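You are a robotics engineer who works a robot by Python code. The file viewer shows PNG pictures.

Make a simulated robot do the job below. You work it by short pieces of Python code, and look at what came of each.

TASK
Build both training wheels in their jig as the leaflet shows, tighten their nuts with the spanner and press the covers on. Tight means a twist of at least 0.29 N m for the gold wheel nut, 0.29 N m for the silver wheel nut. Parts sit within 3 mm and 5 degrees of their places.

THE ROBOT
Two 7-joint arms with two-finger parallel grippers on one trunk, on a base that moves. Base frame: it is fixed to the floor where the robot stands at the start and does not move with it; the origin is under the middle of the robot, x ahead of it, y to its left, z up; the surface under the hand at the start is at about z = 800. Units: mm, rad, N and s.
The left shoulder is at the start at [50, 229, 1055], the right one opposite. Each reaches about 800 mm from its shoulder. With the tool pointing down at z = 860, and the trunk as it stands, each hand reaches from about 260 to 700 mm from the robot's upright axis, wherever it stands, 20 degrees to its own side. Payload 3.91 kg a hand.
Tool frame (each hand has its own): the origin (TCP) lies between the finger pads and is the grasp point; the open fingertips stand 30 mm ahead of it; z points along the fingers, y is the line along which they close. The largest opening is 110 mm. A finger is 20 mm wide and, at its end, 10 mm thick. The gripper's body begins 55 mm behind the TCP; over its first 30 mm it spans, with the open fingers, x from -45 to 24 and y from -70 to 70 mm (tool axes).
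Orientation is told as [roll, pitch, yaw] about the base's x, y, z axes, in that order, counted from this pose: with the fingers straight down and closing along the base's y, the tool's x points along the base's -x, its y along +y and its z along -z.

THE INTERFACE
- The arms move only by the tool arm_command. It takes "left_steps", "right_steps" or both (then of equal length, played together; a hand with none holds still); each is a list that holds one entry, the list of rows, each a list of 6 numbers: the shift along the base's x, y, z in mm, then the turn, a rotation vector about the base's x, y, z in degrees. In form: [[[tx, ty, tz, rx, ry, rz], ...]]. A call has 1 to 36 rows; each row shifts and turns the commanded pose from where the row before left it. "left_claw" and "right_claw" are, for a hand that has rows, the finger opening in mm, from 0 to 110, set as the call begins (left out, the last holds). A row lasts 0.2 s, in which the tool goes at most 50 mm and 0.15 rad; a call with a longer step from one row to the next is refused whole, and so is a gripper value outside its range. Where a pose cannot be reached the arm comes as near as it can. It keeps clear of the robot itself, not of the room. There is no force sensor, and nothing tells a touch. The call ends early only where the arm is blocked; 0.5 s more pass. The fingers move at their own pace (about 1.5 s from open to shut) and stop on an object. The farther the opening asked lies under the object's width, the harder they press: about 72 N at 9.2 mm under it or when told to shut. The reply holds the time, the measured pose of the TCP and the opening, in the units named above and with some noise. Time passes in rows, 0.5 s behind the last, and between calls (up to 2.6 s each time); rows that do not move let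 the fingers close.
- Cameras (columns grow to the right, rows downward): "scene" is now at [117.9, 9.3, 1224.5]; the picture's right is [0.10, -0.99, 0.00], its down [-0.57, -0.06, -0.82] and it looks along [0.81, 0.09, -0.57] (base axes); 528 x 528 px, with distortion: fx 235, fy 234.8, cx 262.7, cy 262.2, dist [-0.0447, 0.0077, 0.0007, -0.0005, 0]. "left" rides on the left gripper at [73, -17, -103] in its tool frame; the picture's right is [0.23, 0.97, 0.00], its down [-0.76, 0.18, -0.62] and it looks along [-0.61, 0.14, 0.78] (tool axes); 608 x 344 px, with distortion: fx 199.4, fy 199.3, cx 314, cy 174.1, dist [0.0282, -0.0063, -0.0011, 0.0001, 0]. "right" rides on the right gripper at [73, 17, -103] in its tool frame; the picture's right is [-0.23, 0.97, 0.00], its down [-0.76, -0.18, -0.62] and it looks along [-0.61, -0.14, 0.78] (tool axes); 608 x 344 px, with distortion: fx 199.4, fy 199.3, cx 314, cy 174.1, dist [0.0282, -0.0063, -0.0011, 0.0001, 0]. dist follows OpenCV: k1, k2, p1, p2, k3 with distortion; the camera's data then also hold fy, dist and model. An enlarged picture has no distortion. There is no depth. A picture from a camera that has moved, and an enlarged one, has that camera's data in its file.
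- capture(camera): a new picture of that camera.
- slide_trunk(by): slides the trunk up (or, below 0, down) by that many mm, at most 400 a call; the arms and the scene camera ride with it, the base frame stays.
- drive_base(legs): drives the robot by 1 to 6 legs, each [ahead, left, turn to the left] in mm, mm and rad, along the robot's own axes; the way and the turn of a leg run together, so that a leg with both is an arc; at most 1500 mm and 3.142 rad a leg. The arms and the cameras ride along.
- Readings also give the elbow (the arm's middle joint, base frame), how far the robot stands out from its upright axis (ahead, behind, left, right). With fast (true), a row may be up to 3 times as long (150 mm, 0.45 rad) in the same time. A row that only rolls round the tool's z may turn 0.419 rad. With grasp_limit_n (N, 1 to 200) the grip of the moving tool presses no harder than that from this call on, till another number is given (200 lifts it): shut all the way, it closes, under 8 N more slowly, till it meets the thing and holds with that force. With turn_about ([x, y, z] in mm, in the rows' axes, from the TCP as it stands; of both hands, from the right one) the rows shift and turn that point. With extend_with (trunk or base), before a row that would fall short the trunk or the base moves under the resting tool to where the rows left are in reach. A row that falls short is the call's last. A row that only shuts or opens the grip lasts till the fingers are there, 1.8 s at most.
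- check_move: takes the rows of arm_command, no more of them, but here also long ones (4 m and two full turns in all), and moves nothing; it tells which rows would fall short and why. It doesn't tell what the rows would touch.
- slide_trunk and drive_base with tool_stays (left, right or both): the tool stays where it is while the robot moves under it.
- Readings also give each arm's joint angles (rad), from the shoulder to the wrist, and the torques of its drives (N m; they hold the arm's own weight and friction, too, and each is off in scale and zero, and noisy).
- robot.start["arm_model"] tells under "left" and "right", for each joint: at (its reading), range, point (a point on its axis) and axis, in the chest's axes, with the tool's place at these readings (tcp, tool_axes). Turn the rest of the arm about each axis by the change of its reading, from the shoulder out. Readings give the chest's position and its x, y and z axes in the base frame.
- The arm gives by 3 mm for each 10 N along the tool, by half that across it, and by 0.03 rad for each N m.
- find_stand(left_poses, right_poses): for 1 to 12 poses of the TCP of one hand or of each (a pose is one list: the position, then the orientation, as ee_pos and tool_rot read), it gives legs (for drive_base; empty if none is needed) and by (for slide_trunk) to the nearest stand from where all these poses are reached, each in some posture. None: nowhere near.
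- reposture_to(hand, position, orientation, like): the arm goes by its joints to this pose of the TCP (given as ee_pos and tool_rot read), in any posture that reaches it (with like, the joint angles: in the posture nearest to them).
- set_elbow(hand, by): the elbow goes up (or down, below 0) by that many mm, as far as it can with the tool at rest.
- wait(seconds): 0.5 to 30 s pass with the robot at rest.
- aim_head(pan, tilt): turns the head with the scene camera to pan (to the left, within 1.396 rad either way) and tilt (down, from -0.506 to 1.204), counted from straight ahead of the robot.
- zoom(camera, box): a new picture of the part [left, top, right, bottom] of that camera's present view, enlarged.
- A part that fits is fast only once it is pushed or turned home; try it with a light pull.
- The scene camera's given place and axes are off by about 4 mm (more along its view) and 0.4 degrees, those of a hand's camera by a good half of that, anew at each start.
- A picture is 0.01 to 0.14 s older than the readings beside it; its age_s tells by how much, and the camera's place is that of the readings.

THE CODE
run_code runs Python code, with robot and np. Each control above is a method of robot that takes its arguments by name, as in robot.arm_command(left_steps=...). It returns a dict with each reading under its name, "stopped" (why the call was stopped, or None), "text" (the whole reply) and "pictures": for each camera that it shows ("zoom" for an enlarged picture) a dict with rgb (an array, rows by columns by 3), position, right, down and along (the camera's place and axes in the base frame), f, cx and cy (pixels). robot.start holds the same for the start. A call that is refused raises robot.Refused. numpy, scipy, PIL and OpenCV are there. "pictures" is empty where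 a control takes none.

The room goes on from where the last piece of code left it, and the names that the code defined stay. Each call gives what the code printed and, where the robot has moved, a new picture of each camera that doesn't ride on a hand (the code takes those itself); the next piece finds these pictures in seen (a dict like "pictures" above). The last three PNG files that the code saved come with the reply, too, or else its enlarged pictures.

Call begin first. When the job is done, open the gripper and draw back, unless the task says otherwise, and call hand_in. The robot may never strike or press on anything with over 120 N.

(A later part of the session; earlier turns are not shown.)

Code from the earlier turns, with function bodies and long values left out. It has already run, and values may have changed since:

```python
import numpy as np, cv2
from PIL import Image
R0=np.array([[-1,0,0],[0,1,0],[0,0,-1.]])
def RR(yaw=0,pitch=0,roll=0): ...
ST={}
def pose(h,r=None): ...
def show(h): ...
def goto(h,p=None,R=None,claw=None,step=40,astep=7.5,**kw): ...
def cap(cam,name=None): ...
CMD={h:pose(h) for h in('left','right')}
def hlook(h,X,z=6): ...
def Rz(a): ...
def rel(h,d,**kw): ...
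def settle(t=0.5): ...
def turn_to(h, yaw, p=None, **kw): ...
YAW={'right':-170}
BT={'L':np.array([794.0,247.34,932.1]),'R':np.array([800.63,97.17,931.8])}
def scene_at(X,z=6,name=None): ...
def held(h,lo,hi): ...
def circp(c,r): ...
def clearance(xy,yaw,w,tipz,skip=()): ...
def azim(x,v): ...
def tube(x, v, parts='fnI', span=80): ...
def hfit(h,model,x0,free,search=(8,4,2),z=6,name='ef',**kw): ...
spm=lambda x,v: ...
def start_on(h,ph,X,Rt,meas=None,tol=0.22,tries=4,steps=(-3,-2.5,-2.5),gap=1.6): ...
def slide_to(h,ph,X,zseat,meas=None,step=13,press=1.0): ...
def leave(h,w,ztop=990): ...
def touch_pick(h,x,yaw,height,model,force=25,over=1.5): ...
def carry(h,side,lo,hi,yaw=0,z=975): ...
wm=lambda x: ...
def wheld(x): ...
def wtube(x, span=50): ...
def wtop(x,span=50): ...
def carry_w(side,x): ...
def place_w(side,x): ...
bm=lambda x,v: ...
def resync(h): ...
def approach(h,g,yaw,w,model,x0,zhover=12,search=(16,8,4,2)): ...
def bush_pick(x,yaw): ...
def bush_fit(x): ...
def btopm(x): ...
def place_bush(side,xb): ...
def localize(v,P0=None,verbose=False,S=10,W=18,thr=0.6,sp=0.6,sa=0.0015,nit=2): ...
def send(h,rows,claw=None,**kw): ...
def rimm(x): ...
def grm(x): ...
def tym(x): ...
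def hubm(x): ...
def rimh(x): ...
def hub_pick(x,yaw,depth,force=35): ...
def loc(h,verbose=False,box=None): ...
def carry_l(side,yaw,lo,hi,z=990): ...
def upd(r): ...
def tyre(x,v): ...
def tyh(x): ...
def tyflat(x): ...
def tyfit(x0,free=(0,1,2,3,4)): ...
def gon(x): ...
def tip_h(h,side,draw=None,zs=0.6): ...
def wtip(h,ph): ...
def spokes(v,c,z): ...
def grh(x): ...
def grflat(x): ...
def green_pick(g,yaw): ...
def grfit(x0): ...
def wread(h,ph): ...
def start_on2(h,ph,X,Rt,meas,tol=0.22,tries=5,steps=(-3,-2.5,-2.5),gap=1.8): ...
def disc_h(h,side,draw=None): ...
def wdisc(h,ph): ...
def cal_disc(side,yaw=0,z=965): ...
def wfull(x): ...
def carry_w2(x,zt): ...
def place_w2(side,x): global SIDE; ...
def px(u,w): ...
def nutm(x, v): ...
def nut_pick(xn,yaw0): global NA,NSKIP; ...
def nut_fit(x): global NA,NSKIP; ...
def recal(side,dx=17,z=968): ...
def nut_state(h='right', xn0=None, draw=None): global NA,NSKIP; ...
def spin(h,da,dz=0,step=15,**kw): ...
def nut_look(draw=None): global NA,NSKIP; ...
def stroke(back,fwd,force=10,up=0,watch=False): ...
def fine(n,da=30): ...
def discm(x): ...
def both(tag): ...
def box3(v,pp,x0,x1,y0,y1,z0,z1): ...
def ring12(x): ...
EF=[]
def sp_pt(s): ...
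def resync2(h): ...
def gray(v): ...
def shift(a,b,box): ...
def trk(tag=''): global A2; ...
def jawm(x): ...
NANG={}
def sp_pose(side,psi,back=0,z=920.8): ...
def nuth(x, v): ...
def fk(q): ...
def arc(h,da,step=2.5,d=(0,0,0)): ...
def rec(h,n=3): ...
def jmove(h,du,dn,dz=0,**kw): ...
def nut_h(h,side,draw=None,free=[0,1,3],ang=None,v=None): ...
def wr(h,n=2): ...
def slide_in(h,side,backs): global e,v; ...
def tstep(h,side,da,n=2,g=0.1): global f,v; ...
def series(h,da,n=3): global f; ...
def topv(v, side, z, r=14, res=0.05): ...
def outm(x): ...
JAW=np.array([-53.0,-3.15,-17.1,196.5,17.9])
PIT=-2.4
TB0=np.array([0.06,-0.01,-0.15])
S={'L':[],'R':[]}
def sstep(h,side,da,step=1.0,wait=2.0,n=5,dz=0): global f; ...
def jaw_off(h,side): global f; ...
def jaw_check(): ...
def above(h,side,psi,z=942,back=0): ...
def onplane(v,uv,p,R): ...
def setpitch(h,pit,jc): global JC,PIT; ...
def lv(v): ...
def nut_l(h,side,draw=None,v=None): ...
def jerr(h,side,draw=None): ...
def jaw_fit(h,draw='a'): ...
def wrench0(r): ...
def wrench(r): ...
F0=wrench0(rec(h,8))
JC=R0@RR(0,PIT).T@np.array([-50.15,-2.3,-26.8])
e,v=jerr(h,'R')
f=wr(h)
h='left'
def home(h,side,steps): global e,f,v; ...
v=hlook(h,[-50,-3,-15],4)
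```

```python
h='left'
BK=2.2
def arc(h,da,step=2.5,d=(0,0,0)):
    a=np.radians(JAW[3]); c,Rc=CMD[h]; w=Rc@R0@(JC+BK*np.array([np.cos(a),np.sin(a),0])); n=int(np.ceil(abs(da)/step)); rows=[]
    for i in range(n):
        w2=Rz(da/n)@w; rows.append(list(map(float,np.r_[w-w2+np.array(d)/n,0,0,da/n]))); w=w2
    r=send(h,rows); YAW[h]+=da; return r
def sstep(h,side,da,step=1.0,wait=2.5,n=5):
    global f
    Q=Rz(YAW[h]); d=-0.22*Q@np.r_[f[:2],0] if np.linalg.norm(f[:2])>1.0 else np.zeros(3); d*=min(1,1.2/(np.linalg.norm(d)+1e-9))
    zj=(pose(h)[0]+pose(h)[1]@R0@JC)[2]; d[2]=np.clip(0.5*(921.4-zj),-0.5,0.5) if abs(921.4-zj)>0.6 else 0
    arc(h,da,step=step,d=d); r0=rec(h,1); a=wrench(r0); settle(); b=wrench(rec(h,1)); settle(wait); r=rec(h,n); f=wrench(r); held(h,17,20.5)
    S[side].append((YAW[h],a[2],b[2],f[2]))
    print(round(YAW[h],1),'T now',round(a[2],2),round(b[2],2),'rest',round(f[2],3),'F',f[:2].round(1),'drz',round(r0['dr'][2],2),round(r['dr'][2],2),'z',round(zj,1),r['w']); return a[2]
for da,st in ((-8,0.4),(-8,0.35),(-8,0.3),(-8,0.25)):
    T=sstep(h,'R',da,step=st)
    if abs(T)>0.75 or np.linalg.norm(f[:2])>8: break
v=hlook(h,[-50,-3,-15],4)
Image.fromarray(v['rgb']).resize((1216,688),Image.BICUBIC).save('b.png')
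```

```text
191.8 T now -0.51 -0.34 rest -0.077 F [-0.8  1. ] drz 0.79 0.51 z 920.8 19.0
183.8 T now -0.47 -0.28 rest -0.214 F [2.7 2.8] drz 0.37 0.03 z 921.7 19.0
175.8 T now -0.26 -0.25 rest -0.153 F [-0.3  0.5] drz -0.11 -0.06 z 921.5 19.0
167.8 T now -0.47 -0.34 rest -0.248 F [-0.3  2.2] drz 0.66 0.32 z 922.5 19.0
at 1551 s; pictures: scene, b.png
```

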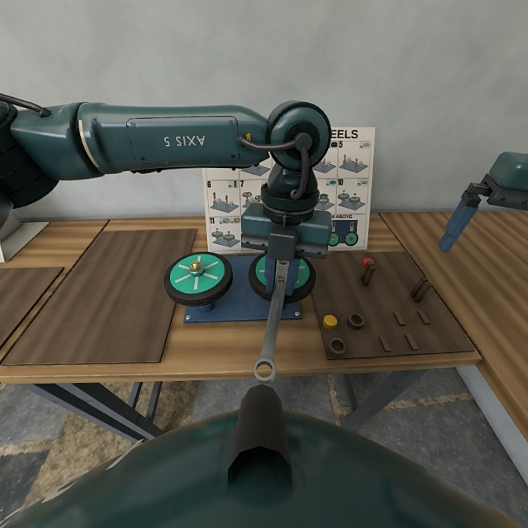

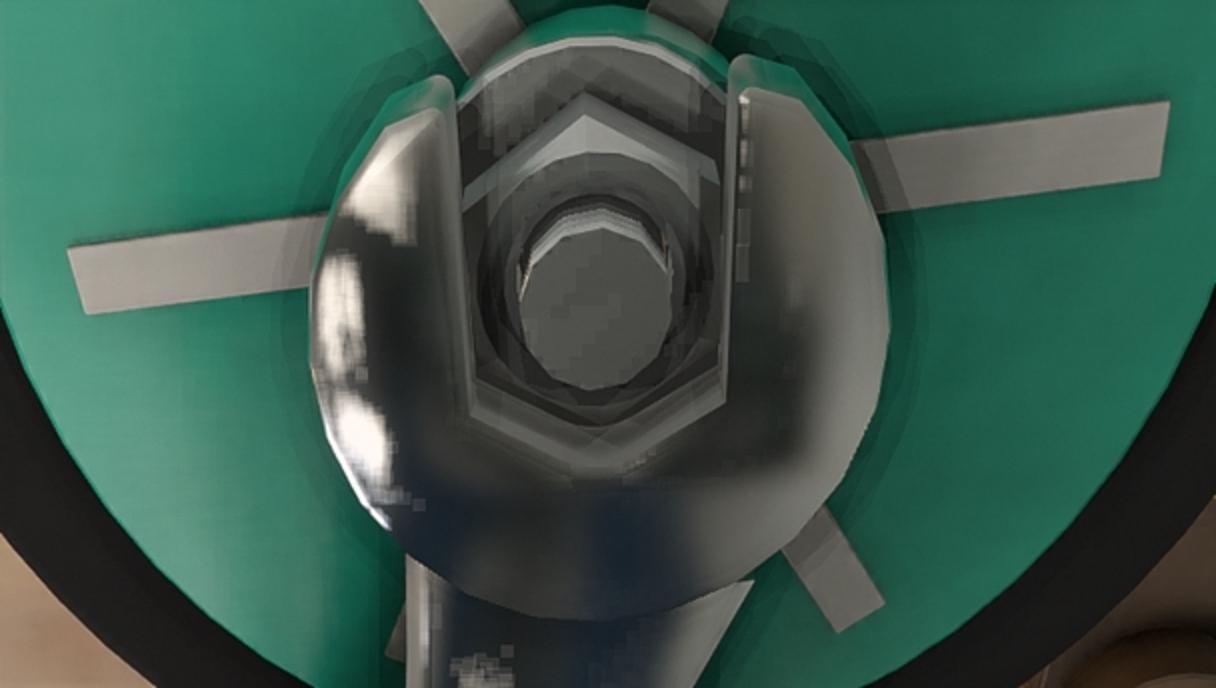

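```python
h='left'
for da,st in ((-7,0.22),(-7,0.2),(-7,0.2),(-7,0.2),(-7,0.2)):
    T=sstep(h,'R',da,step=st,wait=4)
    if abs(T)>0.85 or np.linalg.norm(f[:2])>8 or abs(f[2])>0.4: break
v=hlook(h,[-50,-3,-15],4)
Image.fromarray(v['rgb']).resize((1216,688),Image.BICUBIC).save('b.png')
```

```text
160.8 T now -0.62 -0.34 rest -0.242 F [1.4 2.4] drz 0.33 -0.01 z 922.0 19.0
153.8 T now -1.45 -1.19 rest -0.692 F [-3.2 -1.8] drz 0.51 -0.34 z 922.3 18.7
at 1578 s; pictures: scene, b.png
```

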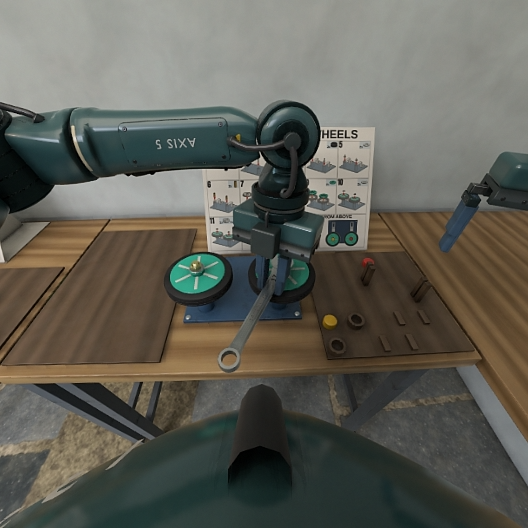

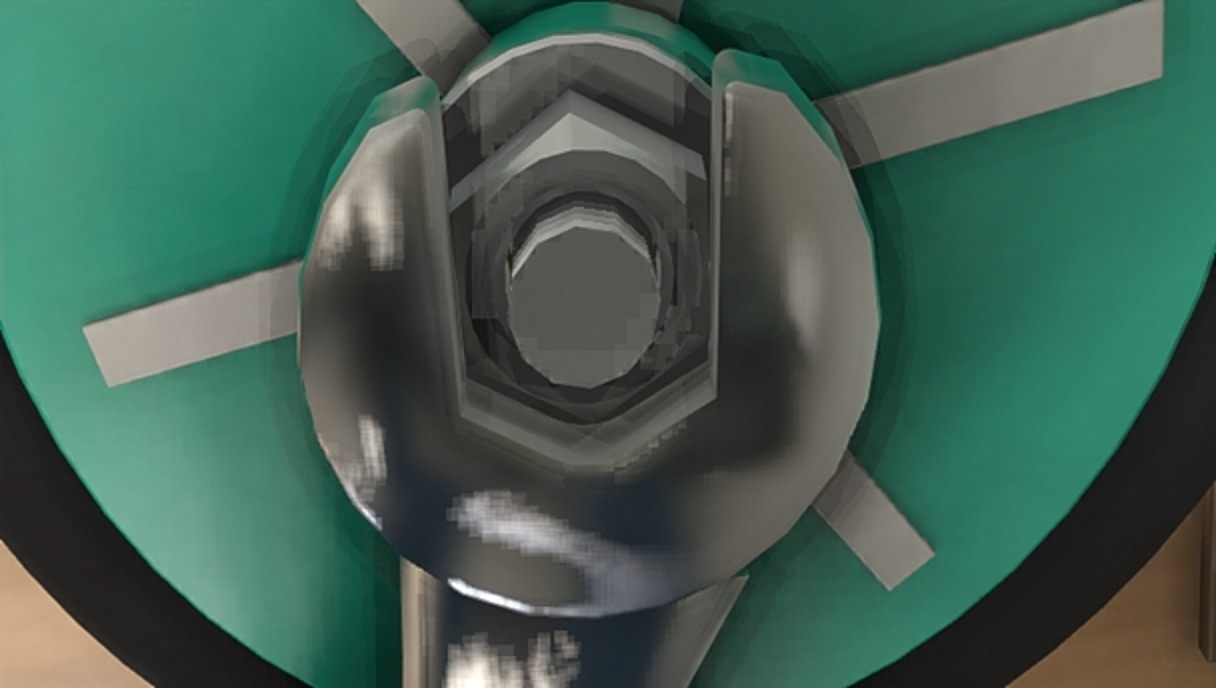

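```python
h='left'
r=rec(h,4); print(wrench(r)); settle(3); r=rec(h,4); f=wrench(r); print(f,r['dr'])
vR2=hlook(h,[-50,-3,-15],4)
arc(h,1.0,step=1); f=wr(h); print(f)
BK=0
def jaw_off(h,side):
    global f
    NANG[side]=YAW[h]+JAW[3]+2.3
    arc(h,2.0,step=1); f=wr(h); print(f)
    for b in (2,3,4,5,6):
        a=np.radians(JAW[3]); n=np.array([-np.sin(a),np.cos(a)]); fn=f[:2]@n
        jmove(h,-b,np.clip(-0.2*fn,-0.6,0.6),step=3); f=wr(h); print(b,f,ST['left_gripper_width'])
        if np.linalg.norm(f[:2])>8: raise RuntimeError('force')
    rel(h,[0,0,21],step=6)
jaw_off(h,'R')
EF.clear(); v=jaw_fit(h); e,v=jerr(h,'R','a'); print(e,NANG)
```

```text
[-3.158 -1.672 -0.672]
[-3.273 -1.615 -0.671] [ 0.072 -0.048 -0.342]
[-3.93  -1.962 -0.36 ]
[-3.373  1.374 -0.044]
2 [0.271 1.346 0.012] 18.6
3 [ 1.581 -0.498 -0.038] 18.6
4 [ 6.546  2.388 -0.103] 18.6
5 [ 9.572  3.38  -0.278] 18.6
Traceback (most recent call last):
  File "code193", line 15, in <module>
    jaw_off(h,'R')
    ~~~~~~~^^^^^^^
  File "code193", line 13, in jaw_off
    if np.linalg.norm(f[:2])>8: raise RuntimeError('force')
                                ^^^^^^^^^^^^^^^^^^^^^^^^^^^
RuntimeError: force
at 1591 s; pictures: scene, 2930_zoom.png
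```

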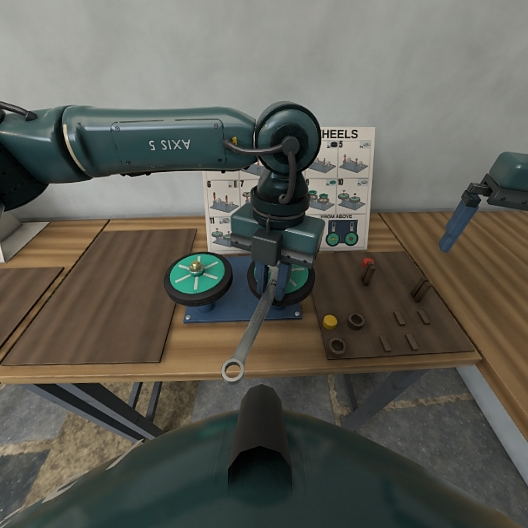

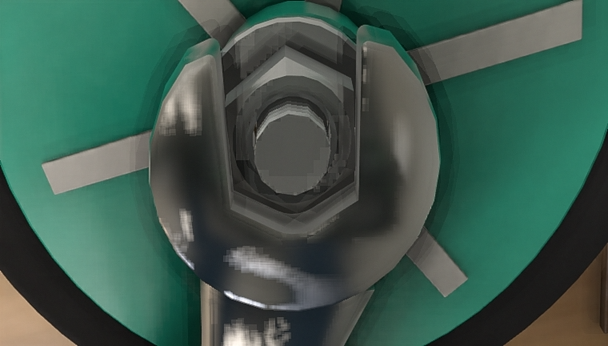

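```python
h='left'
v=hlook(h,[-58,-3,-15],4); Image.fromarray(v['rgb']).resize((1216,688),Image.BICUBIC).save('a.png')
jmove(h,3.5,0,step=3); f=wr(h); print(f)
BK=8; arc(h,1.5,step=1); f=wr(h); print(f)
v=hlook(h,[-58,-3,-15],4); Image.fromarray(v['rgb']).resize((1216,688),Image.BICUBIC).save('b.png')
```

```text
[ 2.018  3.186 -0.332]
[-0.616  1.652 -0.01 ]
at 1593 s; pictures: scene, a.png, b.png
```

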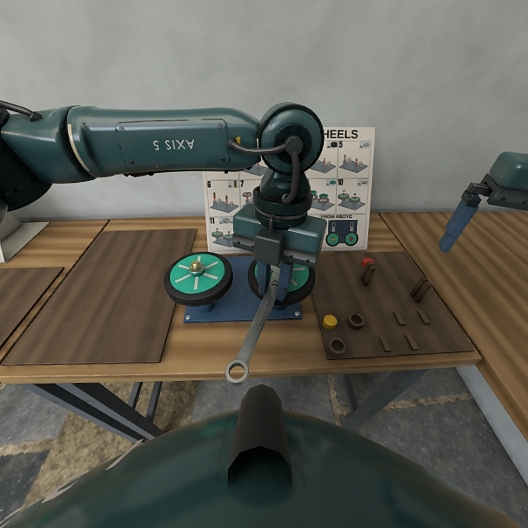

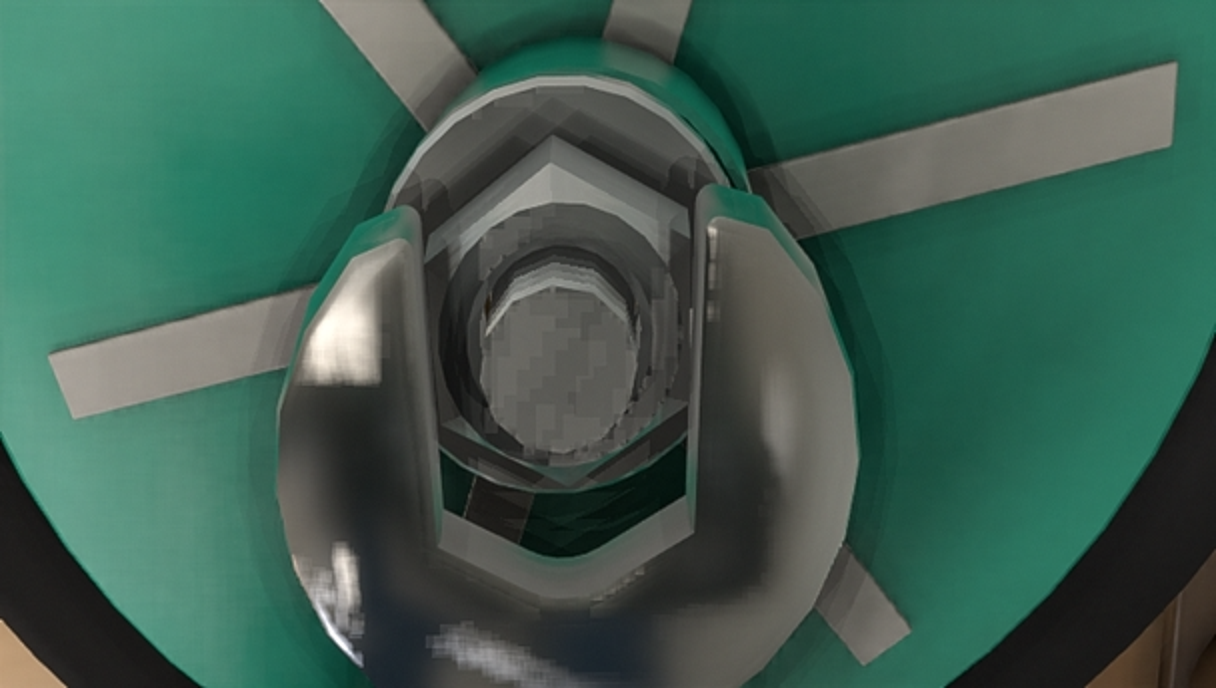

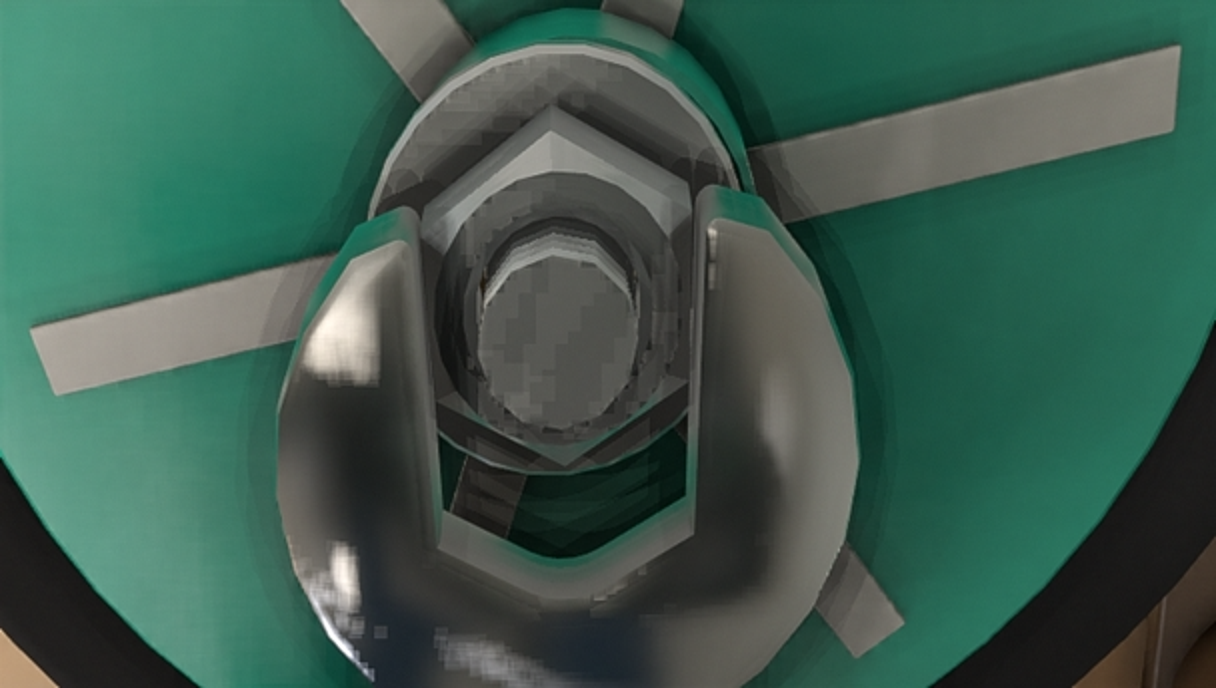

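```python
h='left'
JAW[3]=197.4
BK=9.5; arc(h,1.0,step=1); f=wr(h); print(f)
for b in (3,3,3,3):
    a=np.radians(JAW[3]); n=np.array([-np.sin(a),np.cos(a)]); fn=f[:2]@n
    jmove(h,-b,np.clip(-0.2*fn,-0.6,0.6),step=3); f=wr(h); print(b,f,ST['left_gripper_width'])
    if np.linalg.norm(f[:2])>6: raise RuntimeError('force')
NANG['R']=YAW[h]+JAW[3]+0.5
rel(h,[0,0,21],step=6); BK=0
EF.clear(); v=jaw_fit(h); e,v=jerr(h,'R','a'); print(e,NANG)
s1=scene_at((BT['L']+BT['R'])/2-[20,0,15],3,'b')
```

```text
[ 0.089  1.431 -0.013]
3 [0.262 1.21  0.01 ] 18.6
3 [ 0.235  1.156 -0.033] 18.6
3 [ 0.589  0.441 -0.067] 18.6
3 [ 0.202  0.249 -0.016] 18.6
model [-50.121  -2.416 -26.844] outline [-50.458  -3.203 -25.347] inner [-50.453  -2.826 -26.844 196.775]
fit [-73.629 -11.198 -42.446 198.464  17.      6.03 ] n 54 med px 0.36 inl 0.96
[ 25.058   1.35    1.064 -23.252] {'L': np.float64(248.946230791586), 'R': np.float64(357.533275346748)}
at 1600 s; pictures: scene, a.png, b.png
```

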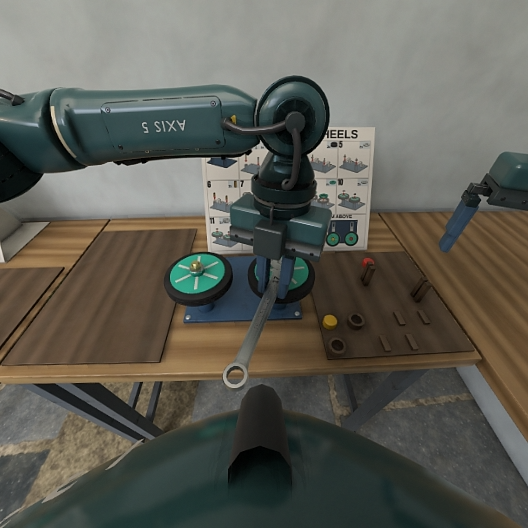

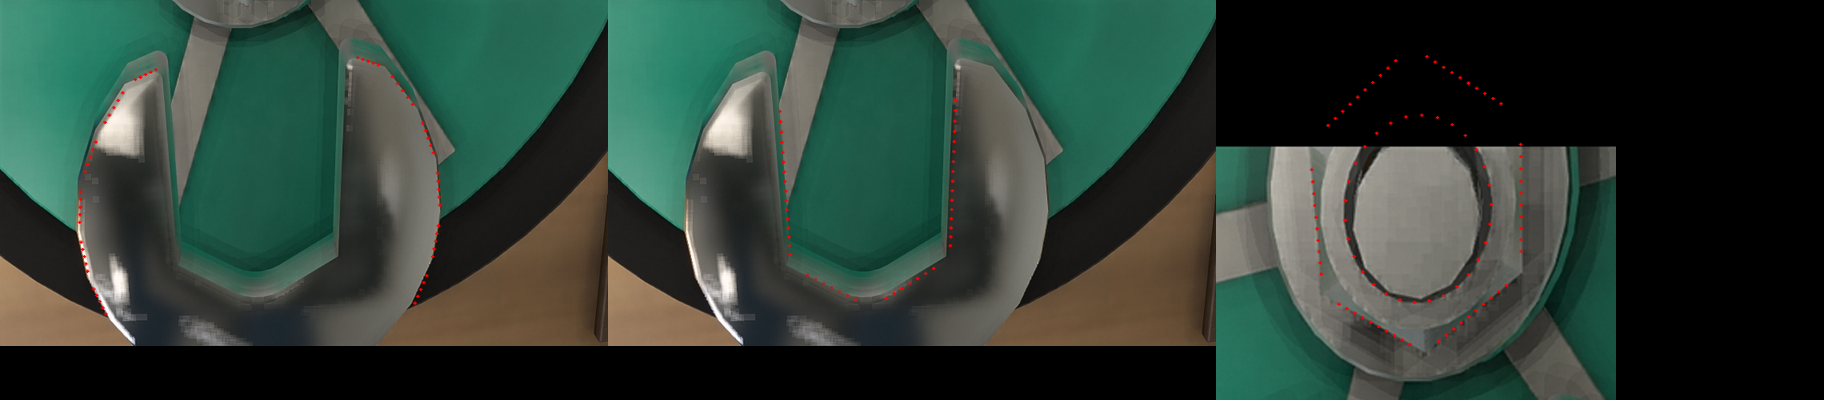

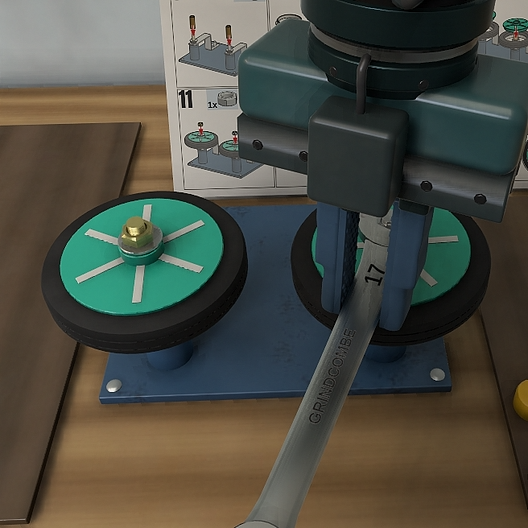

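```python
h='left'
JC=R0@RR(0,PIT).T@np.array([-50.3,-2.7,-26.0])
psi=171.5
arc(h,psi-YAW[h],step=3); resync(h)
p,R=above(h,'L',psi,943,20.5); goto(h,p,R,step=8); settle(); held(h,17,20.5); show(h)
EF.clear(); v=jaw_fit(h); e,v=jerr(h,'L','a'); print(e)
```

```text
resync [-1.963 -1.102  1.332] [ 0.23  0.01 -0.21]
left [724.8 249.4 967.1] [ -0.286  -7.219 171.257] w 18.6 q [ 1.88  0.66 -1.56  2.05 -1.15  1.68  1.25] t 1606.9
model [-50.225  -2.792 -26.135] outline [-50.419  -3.127 -25.499] inner [-50.843  -3.412 -26.135 197.144]
fit [-67.995  -8.892 -39.115  77.949  17.      6.03 ] n 89 med px 0.21 inl 0.96
[ 18.781   0.507   0.549 -20.652]
at 1607 s; pictures: scene, a.png
```

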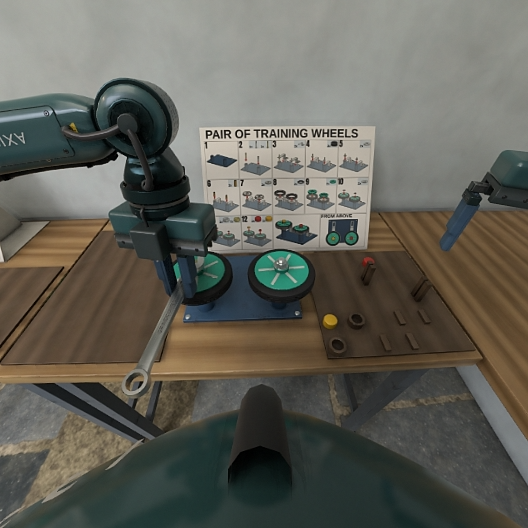

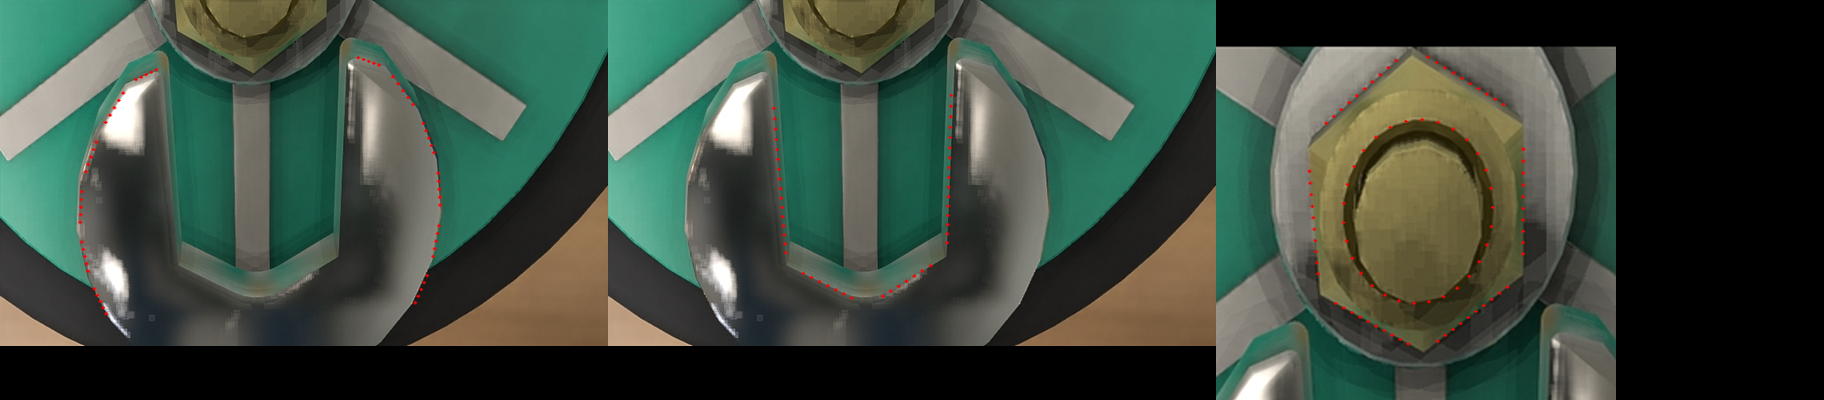

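```python
h='left'
jmove(h,e[0]-22,e[1],e[3]+8,step=5); e,v=jerr(h,'L'); print(e)
F0=wrench0(rec(h,8)); print(F0)
jmove(h,e[0]-21,e[1],e[3]+1.7,step=4); EF.clear(); e,v=jerr(h,'L','a'); print(e,wr(h))
Image.fromarray(v['rgb']).resize((1216,688),Image.BICUBIC).save('b.png')
```

```text
[22.251  0.187  0.434 -9.189]
[1.297 0.084 0.004]
fit [-70.221  -8.873 -18.763  77.088  17.      6.03 ] n 86 med px 0.57 inl 0.71
[20.874 -0.174 -0.312 -0.35 ] [-0.386 -0.121 -0.008]
at 1613 s; pictures: scene, a.png, b.png
```

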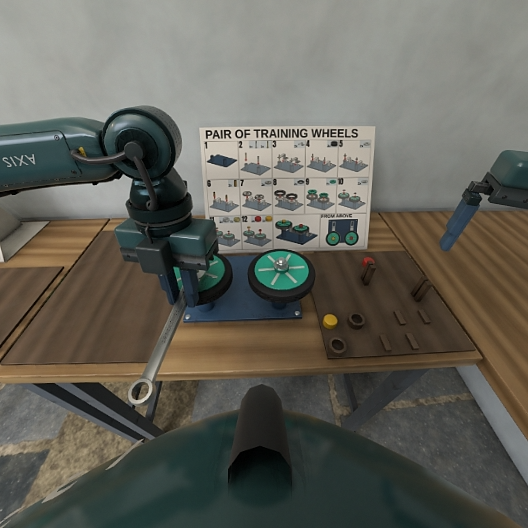

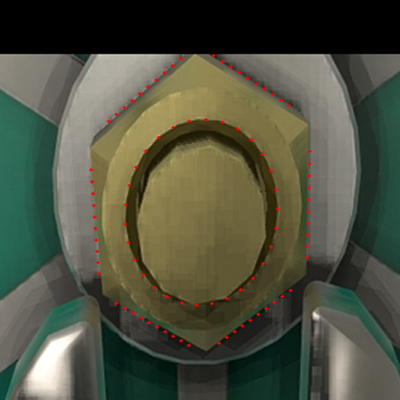

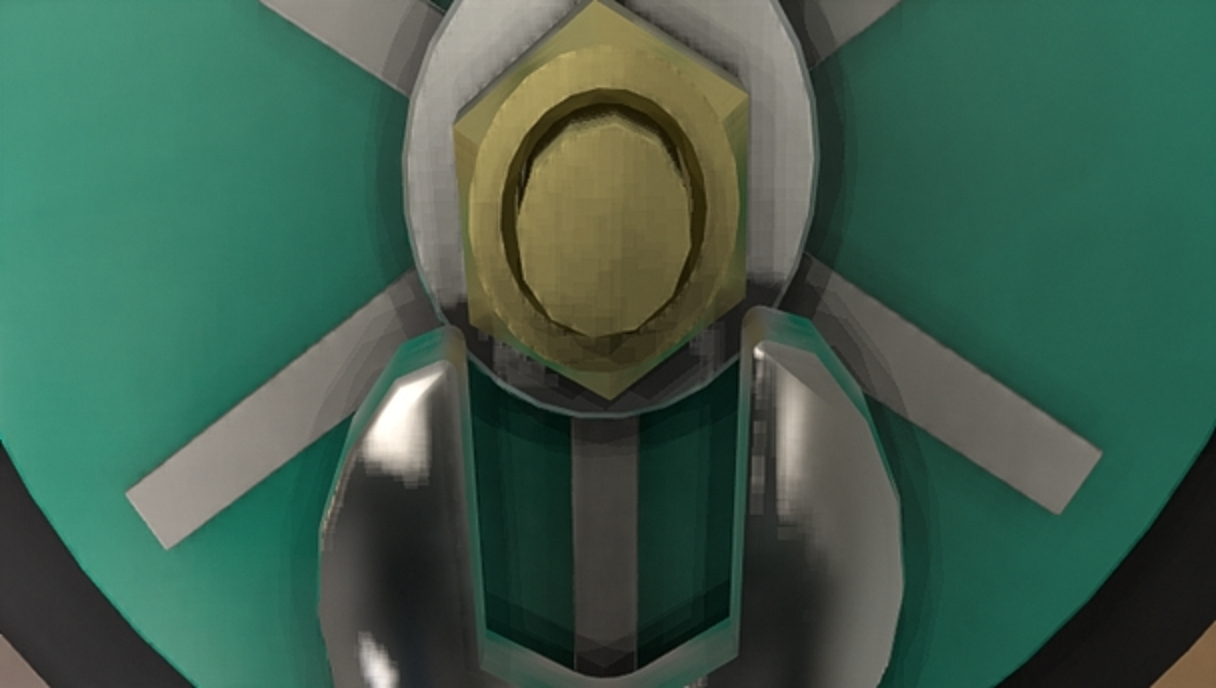

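```python
h='left'
jmove(h,e[0]-18,-0.05,1.0,step=2); e,v=jerr(h,'L'); f=wr(h); print(e,f)
assert np.linalg.norm(f[:2])<4
home(h,'L',[4,4,4,e[0]-12-3.0])
BK=2.6
def fine(h,side,da,step):
    global f
    Q=Rz(YAW[h]); d=-0.1*Q@np.r_[f[:2],0] if np.linalg.norm(f[:2])>1.5 else np.zeros(3); d*=min(1,0.4/(np.linalg.norm(d)+1e-9))
    zj=(pose(h)[0]+pose(h)[1]@R0@JC)[2]; d[2]=np.clip(0.3*(921.2-zj),-0.3,0.3) if abs(921.2-zj)>0.7 else 0
    arc(h,da,step=step,d=d); a=wrench(rec(h,1)); settle(2); r=rec(h,3); f=wrench(r); held(h,17,20.5)
    print(round(YAW[h],1),'T now',round(a[2],2),'rest',round(f[2],2),'F',f[:2].round(1),'drz',round(r['dr'][2],2),'z',round(zj,1),r['w']); return a[2]
for i in range(10):
    T=fine(h,'L',-2,0.25)
    if abs(T)>0.75 or abs(f[2])>0.38 or np.linalg.norm(f[:2])>8: break
v=hlook(h,[-50,-3,-15],4)
Image.fromarray(v['rgb']).resize((1216,688),Image.BICUBIC).save('b.png')
```

```text
[17.963 -0.037  1.015 -1.621] [-0.009 -0.113 -0.009]
4 [ 0.06  -0.217  0.011]
4 [ 0.427 -0.558  0.052]
4 [-0.136 -1.076 -0.004]
2.963086063267099 [-2.132 -1.235 -0.048]
[ 3.607 -3.044  3.47  -1.919]
169.5 T now -0.47 rest -0.09 F [-0.3 -1.9] drz 0.04 z 921.8 18.6
167.5 T now -0.44 rest -0.18 F [-0.4  0.5] drz 0.09 z 923.2 18.6
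165.5 T now -0.51 rest -0.2 F [-0.4  1.9] drz -0.14 z 921.7 18.6
163.5 T now -0.28 rest -0.19 F [1.1 0.4] drz 0.02 z 922.7 18.6
161.5 T now -0.61 rest -0.23 F [-0.3  1.9] drz -0.04 z 922.0 18.6
159.5 T now -0.43 rest -0.21 F [-0.5  1.1] drz -0.05 z 922.5 18.6
157.5 T now -1.21 rest -0.54 F [-3.4 -2.4] drz -0.33 z 922.0 18.6
at 1652 s; pictures: scene, b.png
```

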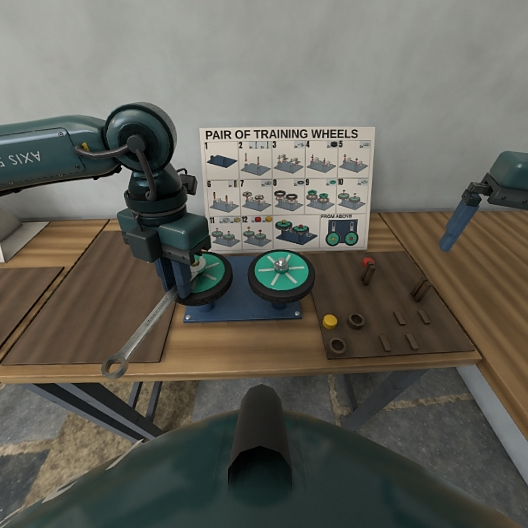

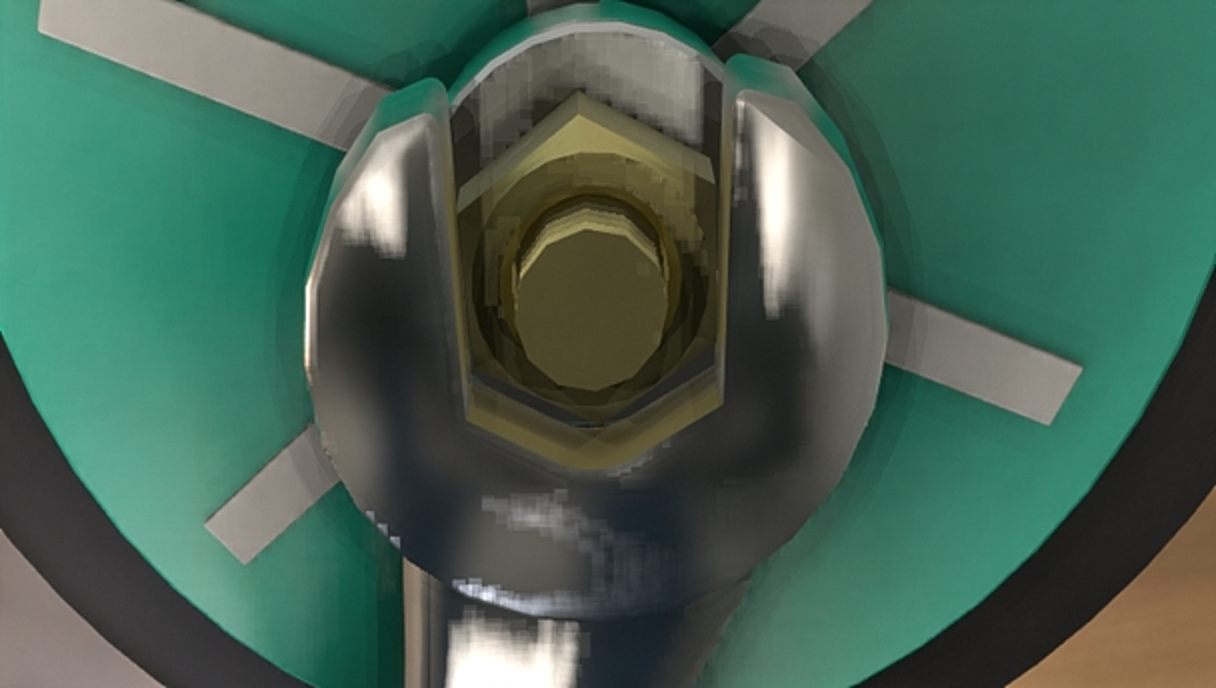

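```python
h='left'
r=rec(h,4); print(wrench(r),r['q'][6]); settle(5); r=rec(h,4); f=wrench(r); print(f,r['q'][6])
for da in (1.0,1.5,1.5):
    arc(h,da,step=1); f=wr(h); print(da,f)
    if f[2]>0.1: break
for b in (2,3,3,3,3,3,3):
    a=np.radians(JAW[3]); n=np.array([-np.sin(a),np.cos(a)]); fn=f[:2]@n
    jmove(h,-b,np.clip(-0.2*fn,-0.6,0.6),step=3); BK+=b; f=wr(h); print(b,f,ST['left_gripper_width'])
    if f[2]<-0.08: arc(h,1,step=1); f=wr(h); print(' sq',f)
    if np.linalg.norm(f[:2])>6: raise RuntimeError('force')
NANG['L']=YAW[h]+JAW[3]+0.5
rel(h,[0,0,22],step=6); BK=0
jmove(h,8,0,step=6)
EF.clear(); e,v=jerr(h,'L','a'); print(e,NANG)
```

```text
[-3.631 -2.141 -0.435] 0.944
[-3.884 -2.075 -0.38 ] 0.944
1.0 [-2.08   0.628  0.011]
1.5 [-1.818 -0.111  0.001]
1.5 [-1.686  1.582 -0.015]
2 [0.436 0.599 0.043] 18.6
3 [-0.308  0.023  0.004] 18.6
3 [-0.008  0.122  0.024] 18.6
3 [-0.087  0.203  0.023] 18.6
3 [0.206 0.058 0.01 ] 18.6
3 [ 0.159 -0.021 -0.014] 18.6
3 [ 0.018  0.119 -0.032] 18.6
fit [-64.581  -8.302 -42.927 197.01   17.      6.03 ] n 82 med px 0.21 inl 0.88
[ 15.297   1.038  -0.39  -24.591] {'L': np.float64(358.32783276268526), 'R': np.float64(357.533275346748)}
at 1674 s; pictures: scene, a.png
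```

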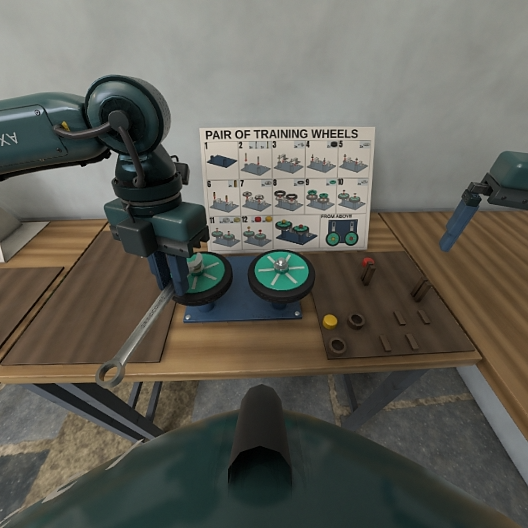

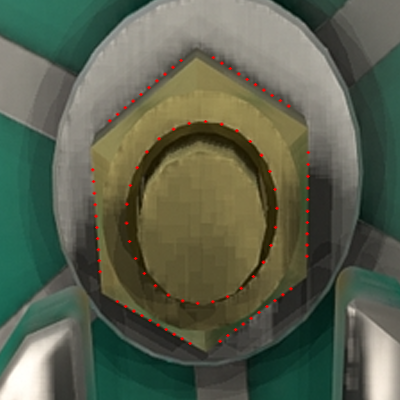

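```python
h='left'
jmove(h,e[0]-22,e[1],e[3]+8,step=5); e,v=jerr(h,'L'); print(e)
F0=wrench0(rec(h,6)); print(F0)
jmove(h,e[0]-21,e[1],e[3]+1.7,step=4); EF.clear(); e,v=jerr(h,'L','a'); print(e,wr(h))
Image.fromarray(v['rgb']).resize((1216,688),Image.BICUBIC).save('b.png')
```

```text
[22.032  0.076 -0.318 -8.34 ]
[1.198 0.106 0.004]
fit [-70.473  -9.239 -18.552 197.734  17.      6.03 ] n 84 med px 0.76 inl 0.58
[21.132  0.15   0.334 -0.336] [-0.073  0.131  0.031]
at 1679 s; pictures: scene, a.png, b.png
```

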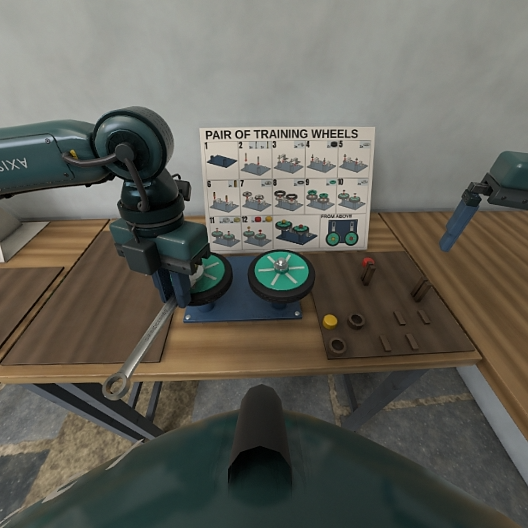

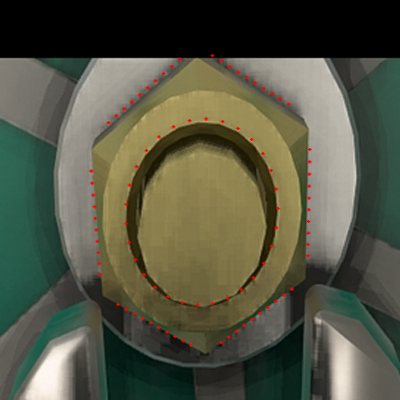

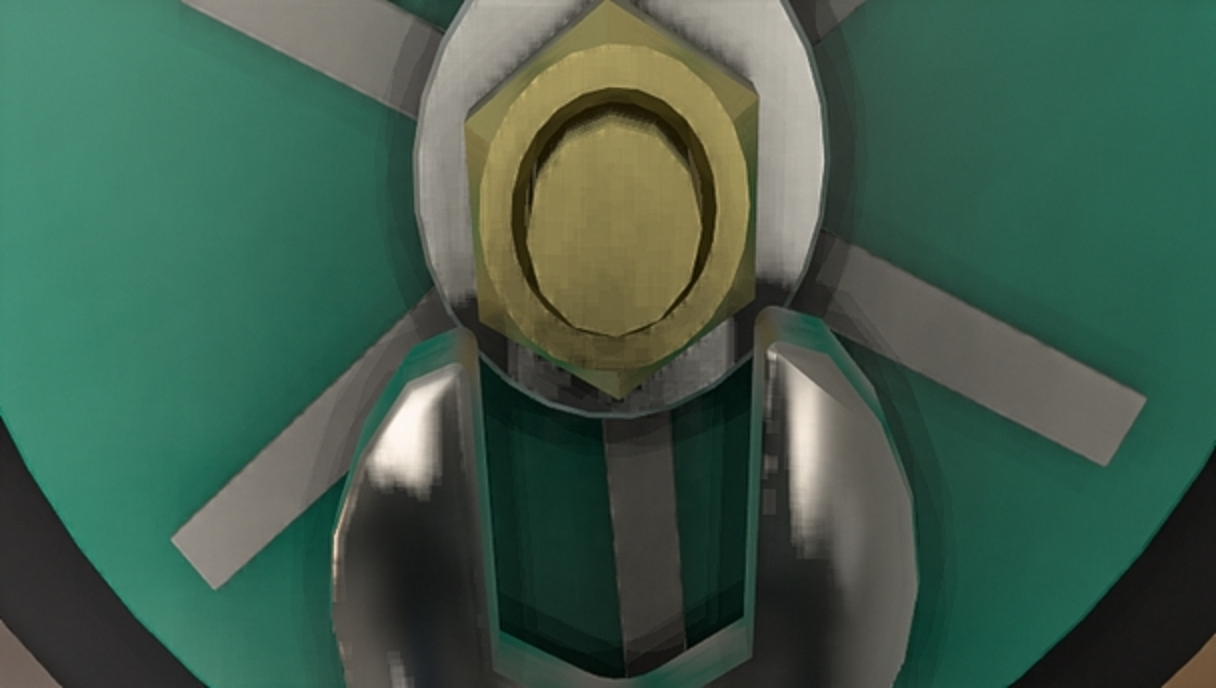

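```python
h='left'
jmove(h,e[0]-18,0.2,0.8,step=2); e,v=jerr(h,'L'); f=wr(h); print(e,f)
assert np.linalg.norm(f[:2])<4
home(h,'L',[4,4,4,e[0]-12-3.4])
BK=3.2
for i in range(16):
    T=fine(h,'L',-1.0 if abs(f[2])<0.08 else -0.5,0.125)
    if abs(T)>1.0 or abs(f[2])>0.6 or np.linalg.norm(f[:2])>8: break
for k in range(3):
    settle(3); r=rec(h,4); f=wrench(r); print(f,r['q'][6])
```

```text
[17.222  0.142 -0.091 -2.811] [ 0.127 -0.472 -0.002]
4 [ 0.495 -0.331 -0.005]
4 [ 0.063 -0.433 -0.045]
4 [-0.444 -0.387 -0.001]
1.821681107608358 [-0.041 -0.646 -0.051]
[ 4.214  3.346 -6.56  -2.098]
160.5 T now -0.02 rest 0.03 F [ 0.1 -0.6] drz 0.33 z 922.0 18.6
159.5 T now -0.1 rest -0.09 F [0.3 0.1] drz 0.35 z 922.9 18.6
159.0 T now -0.34 rest -0.18 F [ 0.6 -2. ] drz 0.39 z 922.5 18.6
158.5 T now -0.49 rest -0.41 F [ 0.2 -2.4] drz 0.44 z 920.6 18.6
158.0 T now -0.68 rest -0.26 F [ 0.5 -1.1] drz 0.48 z 921.7 18.6
157.5 T now -0.35 rest -0.26 F [3.6 1.1] drz 0.75 z 922.3 18.6
157.0 T now -0.73 rest -0.38 F [ 2.1 -1. ] drz 0.45 z 922.2 18.6
156.5 T now -0.77 rest -0.38 F [ 0.4 -0.3] drz 0.71 z 920.9 18.6
156.0 T now -0.84 rest -0.48 F [ 0.7 -1.6] drz 0.76 z 920.7 18.6
155.5 T now -0.85 rest -0.56 F [ 0.4 -1.4] drz 0.8 z 920.7 18.6
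155.0 T now -1.0 rest -0.69 F [ 0.9 -2.4] drz 0.61 z 920.7 18.6
[ 0.895 -1.993 -0.586] 0.92
[ 0.756 -1.933 -0.587] 0.922
[ 0.872 -1.988 -0.601] 0.922
at 1744 s; pictures: scene, 3072_zoom.png, 3082_zoom.png
```

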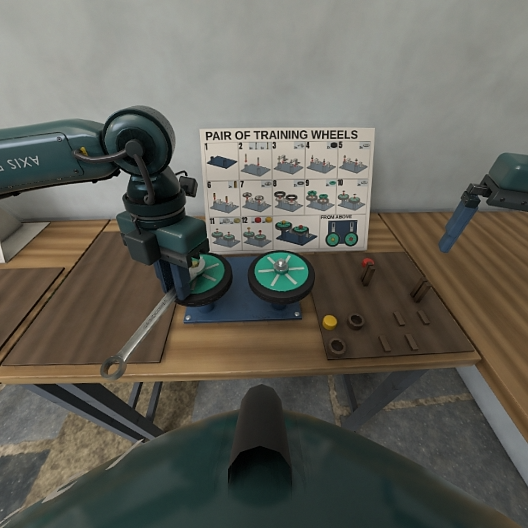

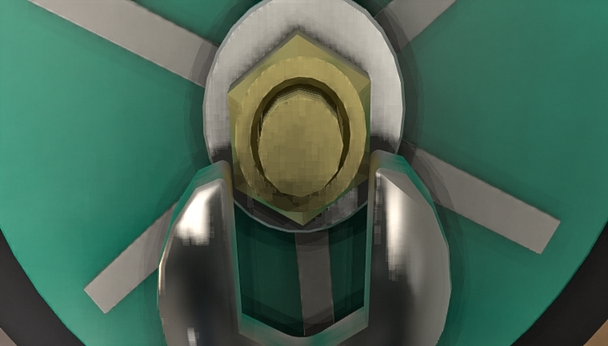

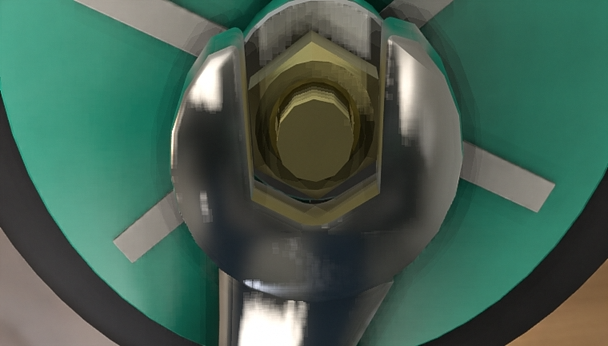

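```python
h='left'
for da in (1.0,1.5,1.5,1.0):
    arc(h,da,step=1); f=wr(h); print(da,f)
    if f[2]>0.08: break
for b in (2,3,3,3,3,3,3):
    a=np.radians(JAW[3]); n=np.array([-np.sin(a),np.cos(a)]); fn=f[:2]@n
    jmove(h,-b,np.clip(-0.2*fn,-0.6,0.6),step=3); BK+=b; f=wr(h); print(b,f,ST['left_gripper_width'])
    if f[2]<-0.08: arc(h,1,step=1); f=wr(h); print(' sq',f)
    if np.linalg.norm(f[:2])>6: raise RuntimeError('force')
NANG['L']=YAW[h]+JAW[3]+0.5
rel(h,[0,0,22],step=6); BK=0
jmove(h,8,0,step=6)
EF.clear(); e,v=jerr(h,'L','a'); print(e,NANG); v=jaw_fit(h)
```

```text
1.0 [-0.266 -1.935 -0.28 ]
1.5 [-0.014  0.052  0.052]
1.5 [-0.229  0.206  0.025]
1.0 [0.279 0.425 0.035]
2 [-0.313  0.043 -0.029] 18.6
3 [0.26  0.406 0.049] 18.6
3 [0.332 0.287 0.058] 18.6
3 [ 0.195  0.028 -0.001] 18.6
3 [ 0.274  0.198 -0.032] 18.6
3 [ 0.385 -0.003 -0.038] 18.6
3 [0.249 0.11  0.039] 18.6
fit [-66.578  -8.04  -41.191 197.878  17.      6.03 ] n 82 med px 0.23 inl 0.85
[ 17.275   0.151   0.478 -22.557] {'L': np.float64(357.94377199746964), 'R': np.float64(357.533275346748)}
model [-50.139  -2.73  -26.307] outline [-50.028  -2.948 -24.092] inner [-50.105  -3.032 -26.307 195.983]
at 1759 s; pictures: scene, a.png
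```

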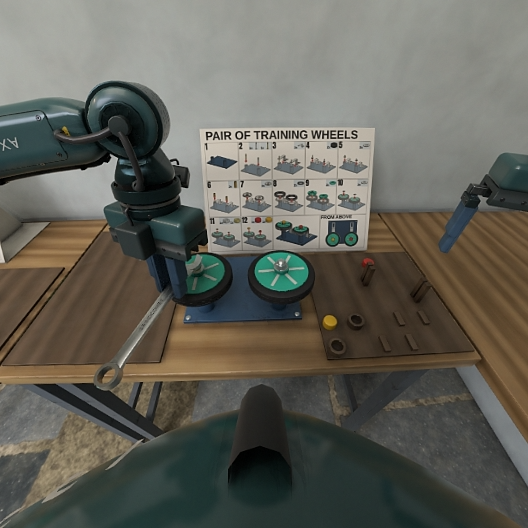

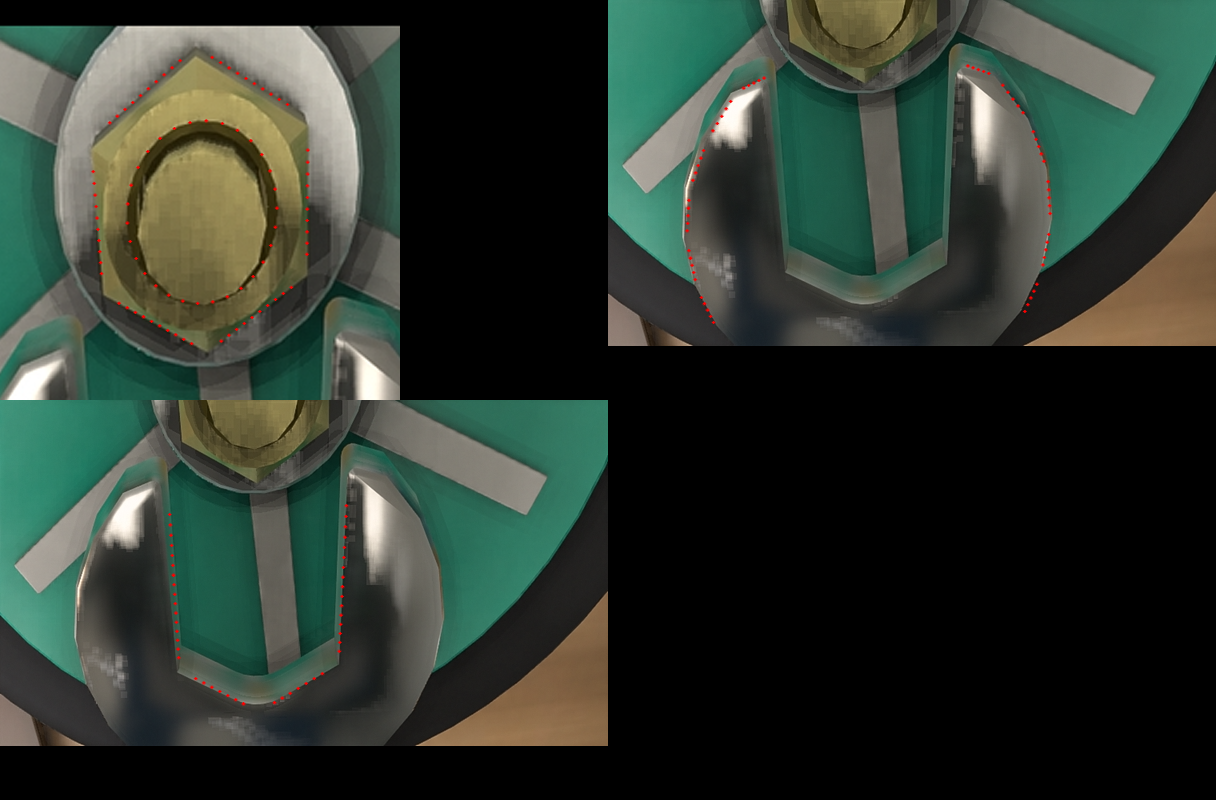

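```python
h='left'
rel(h,[0,0,6],step=6)
turn_to(h,120,[700,235,CMD[h][0][2]]); held(h,17,20.5)
c,Rc=CMD[h]; goto(h,[690,200,c[2]],RR(92.45,-7),step=10,astep=4); YAW[h]=92.45; held(h,17,20.5)
goto(h,[682,152,c[2]],step=10); resync(h)
goto(h,[682,152,930],RR(92.3,-3),step=8,astep=2); held(h,17,20.5)
goto(h,[682,152,875],RR(92.3,0),step=8,astep=2); held(h,17,20.5); settle(); show(h)
s1=scene_at(np.array([700,170,850.]),2.5,'a')
p=cap('left'); Image.fromarray(p['rgb']).resize((1216,688),Image.BICUBIC).save('b.png')
```

```text
resync [-0.    -1.2    1.594] [-0.06 -0.12  0.3 ]
left [682.3 151.5 874.4] [-0.057 -0.344 92.418] w 18.6 q [ 1.7   0.35 -1.65  2.15 -1.48  1.48  0.26] t 1768.7
at 1769 s; pictures: scene, a.png, b.png
```

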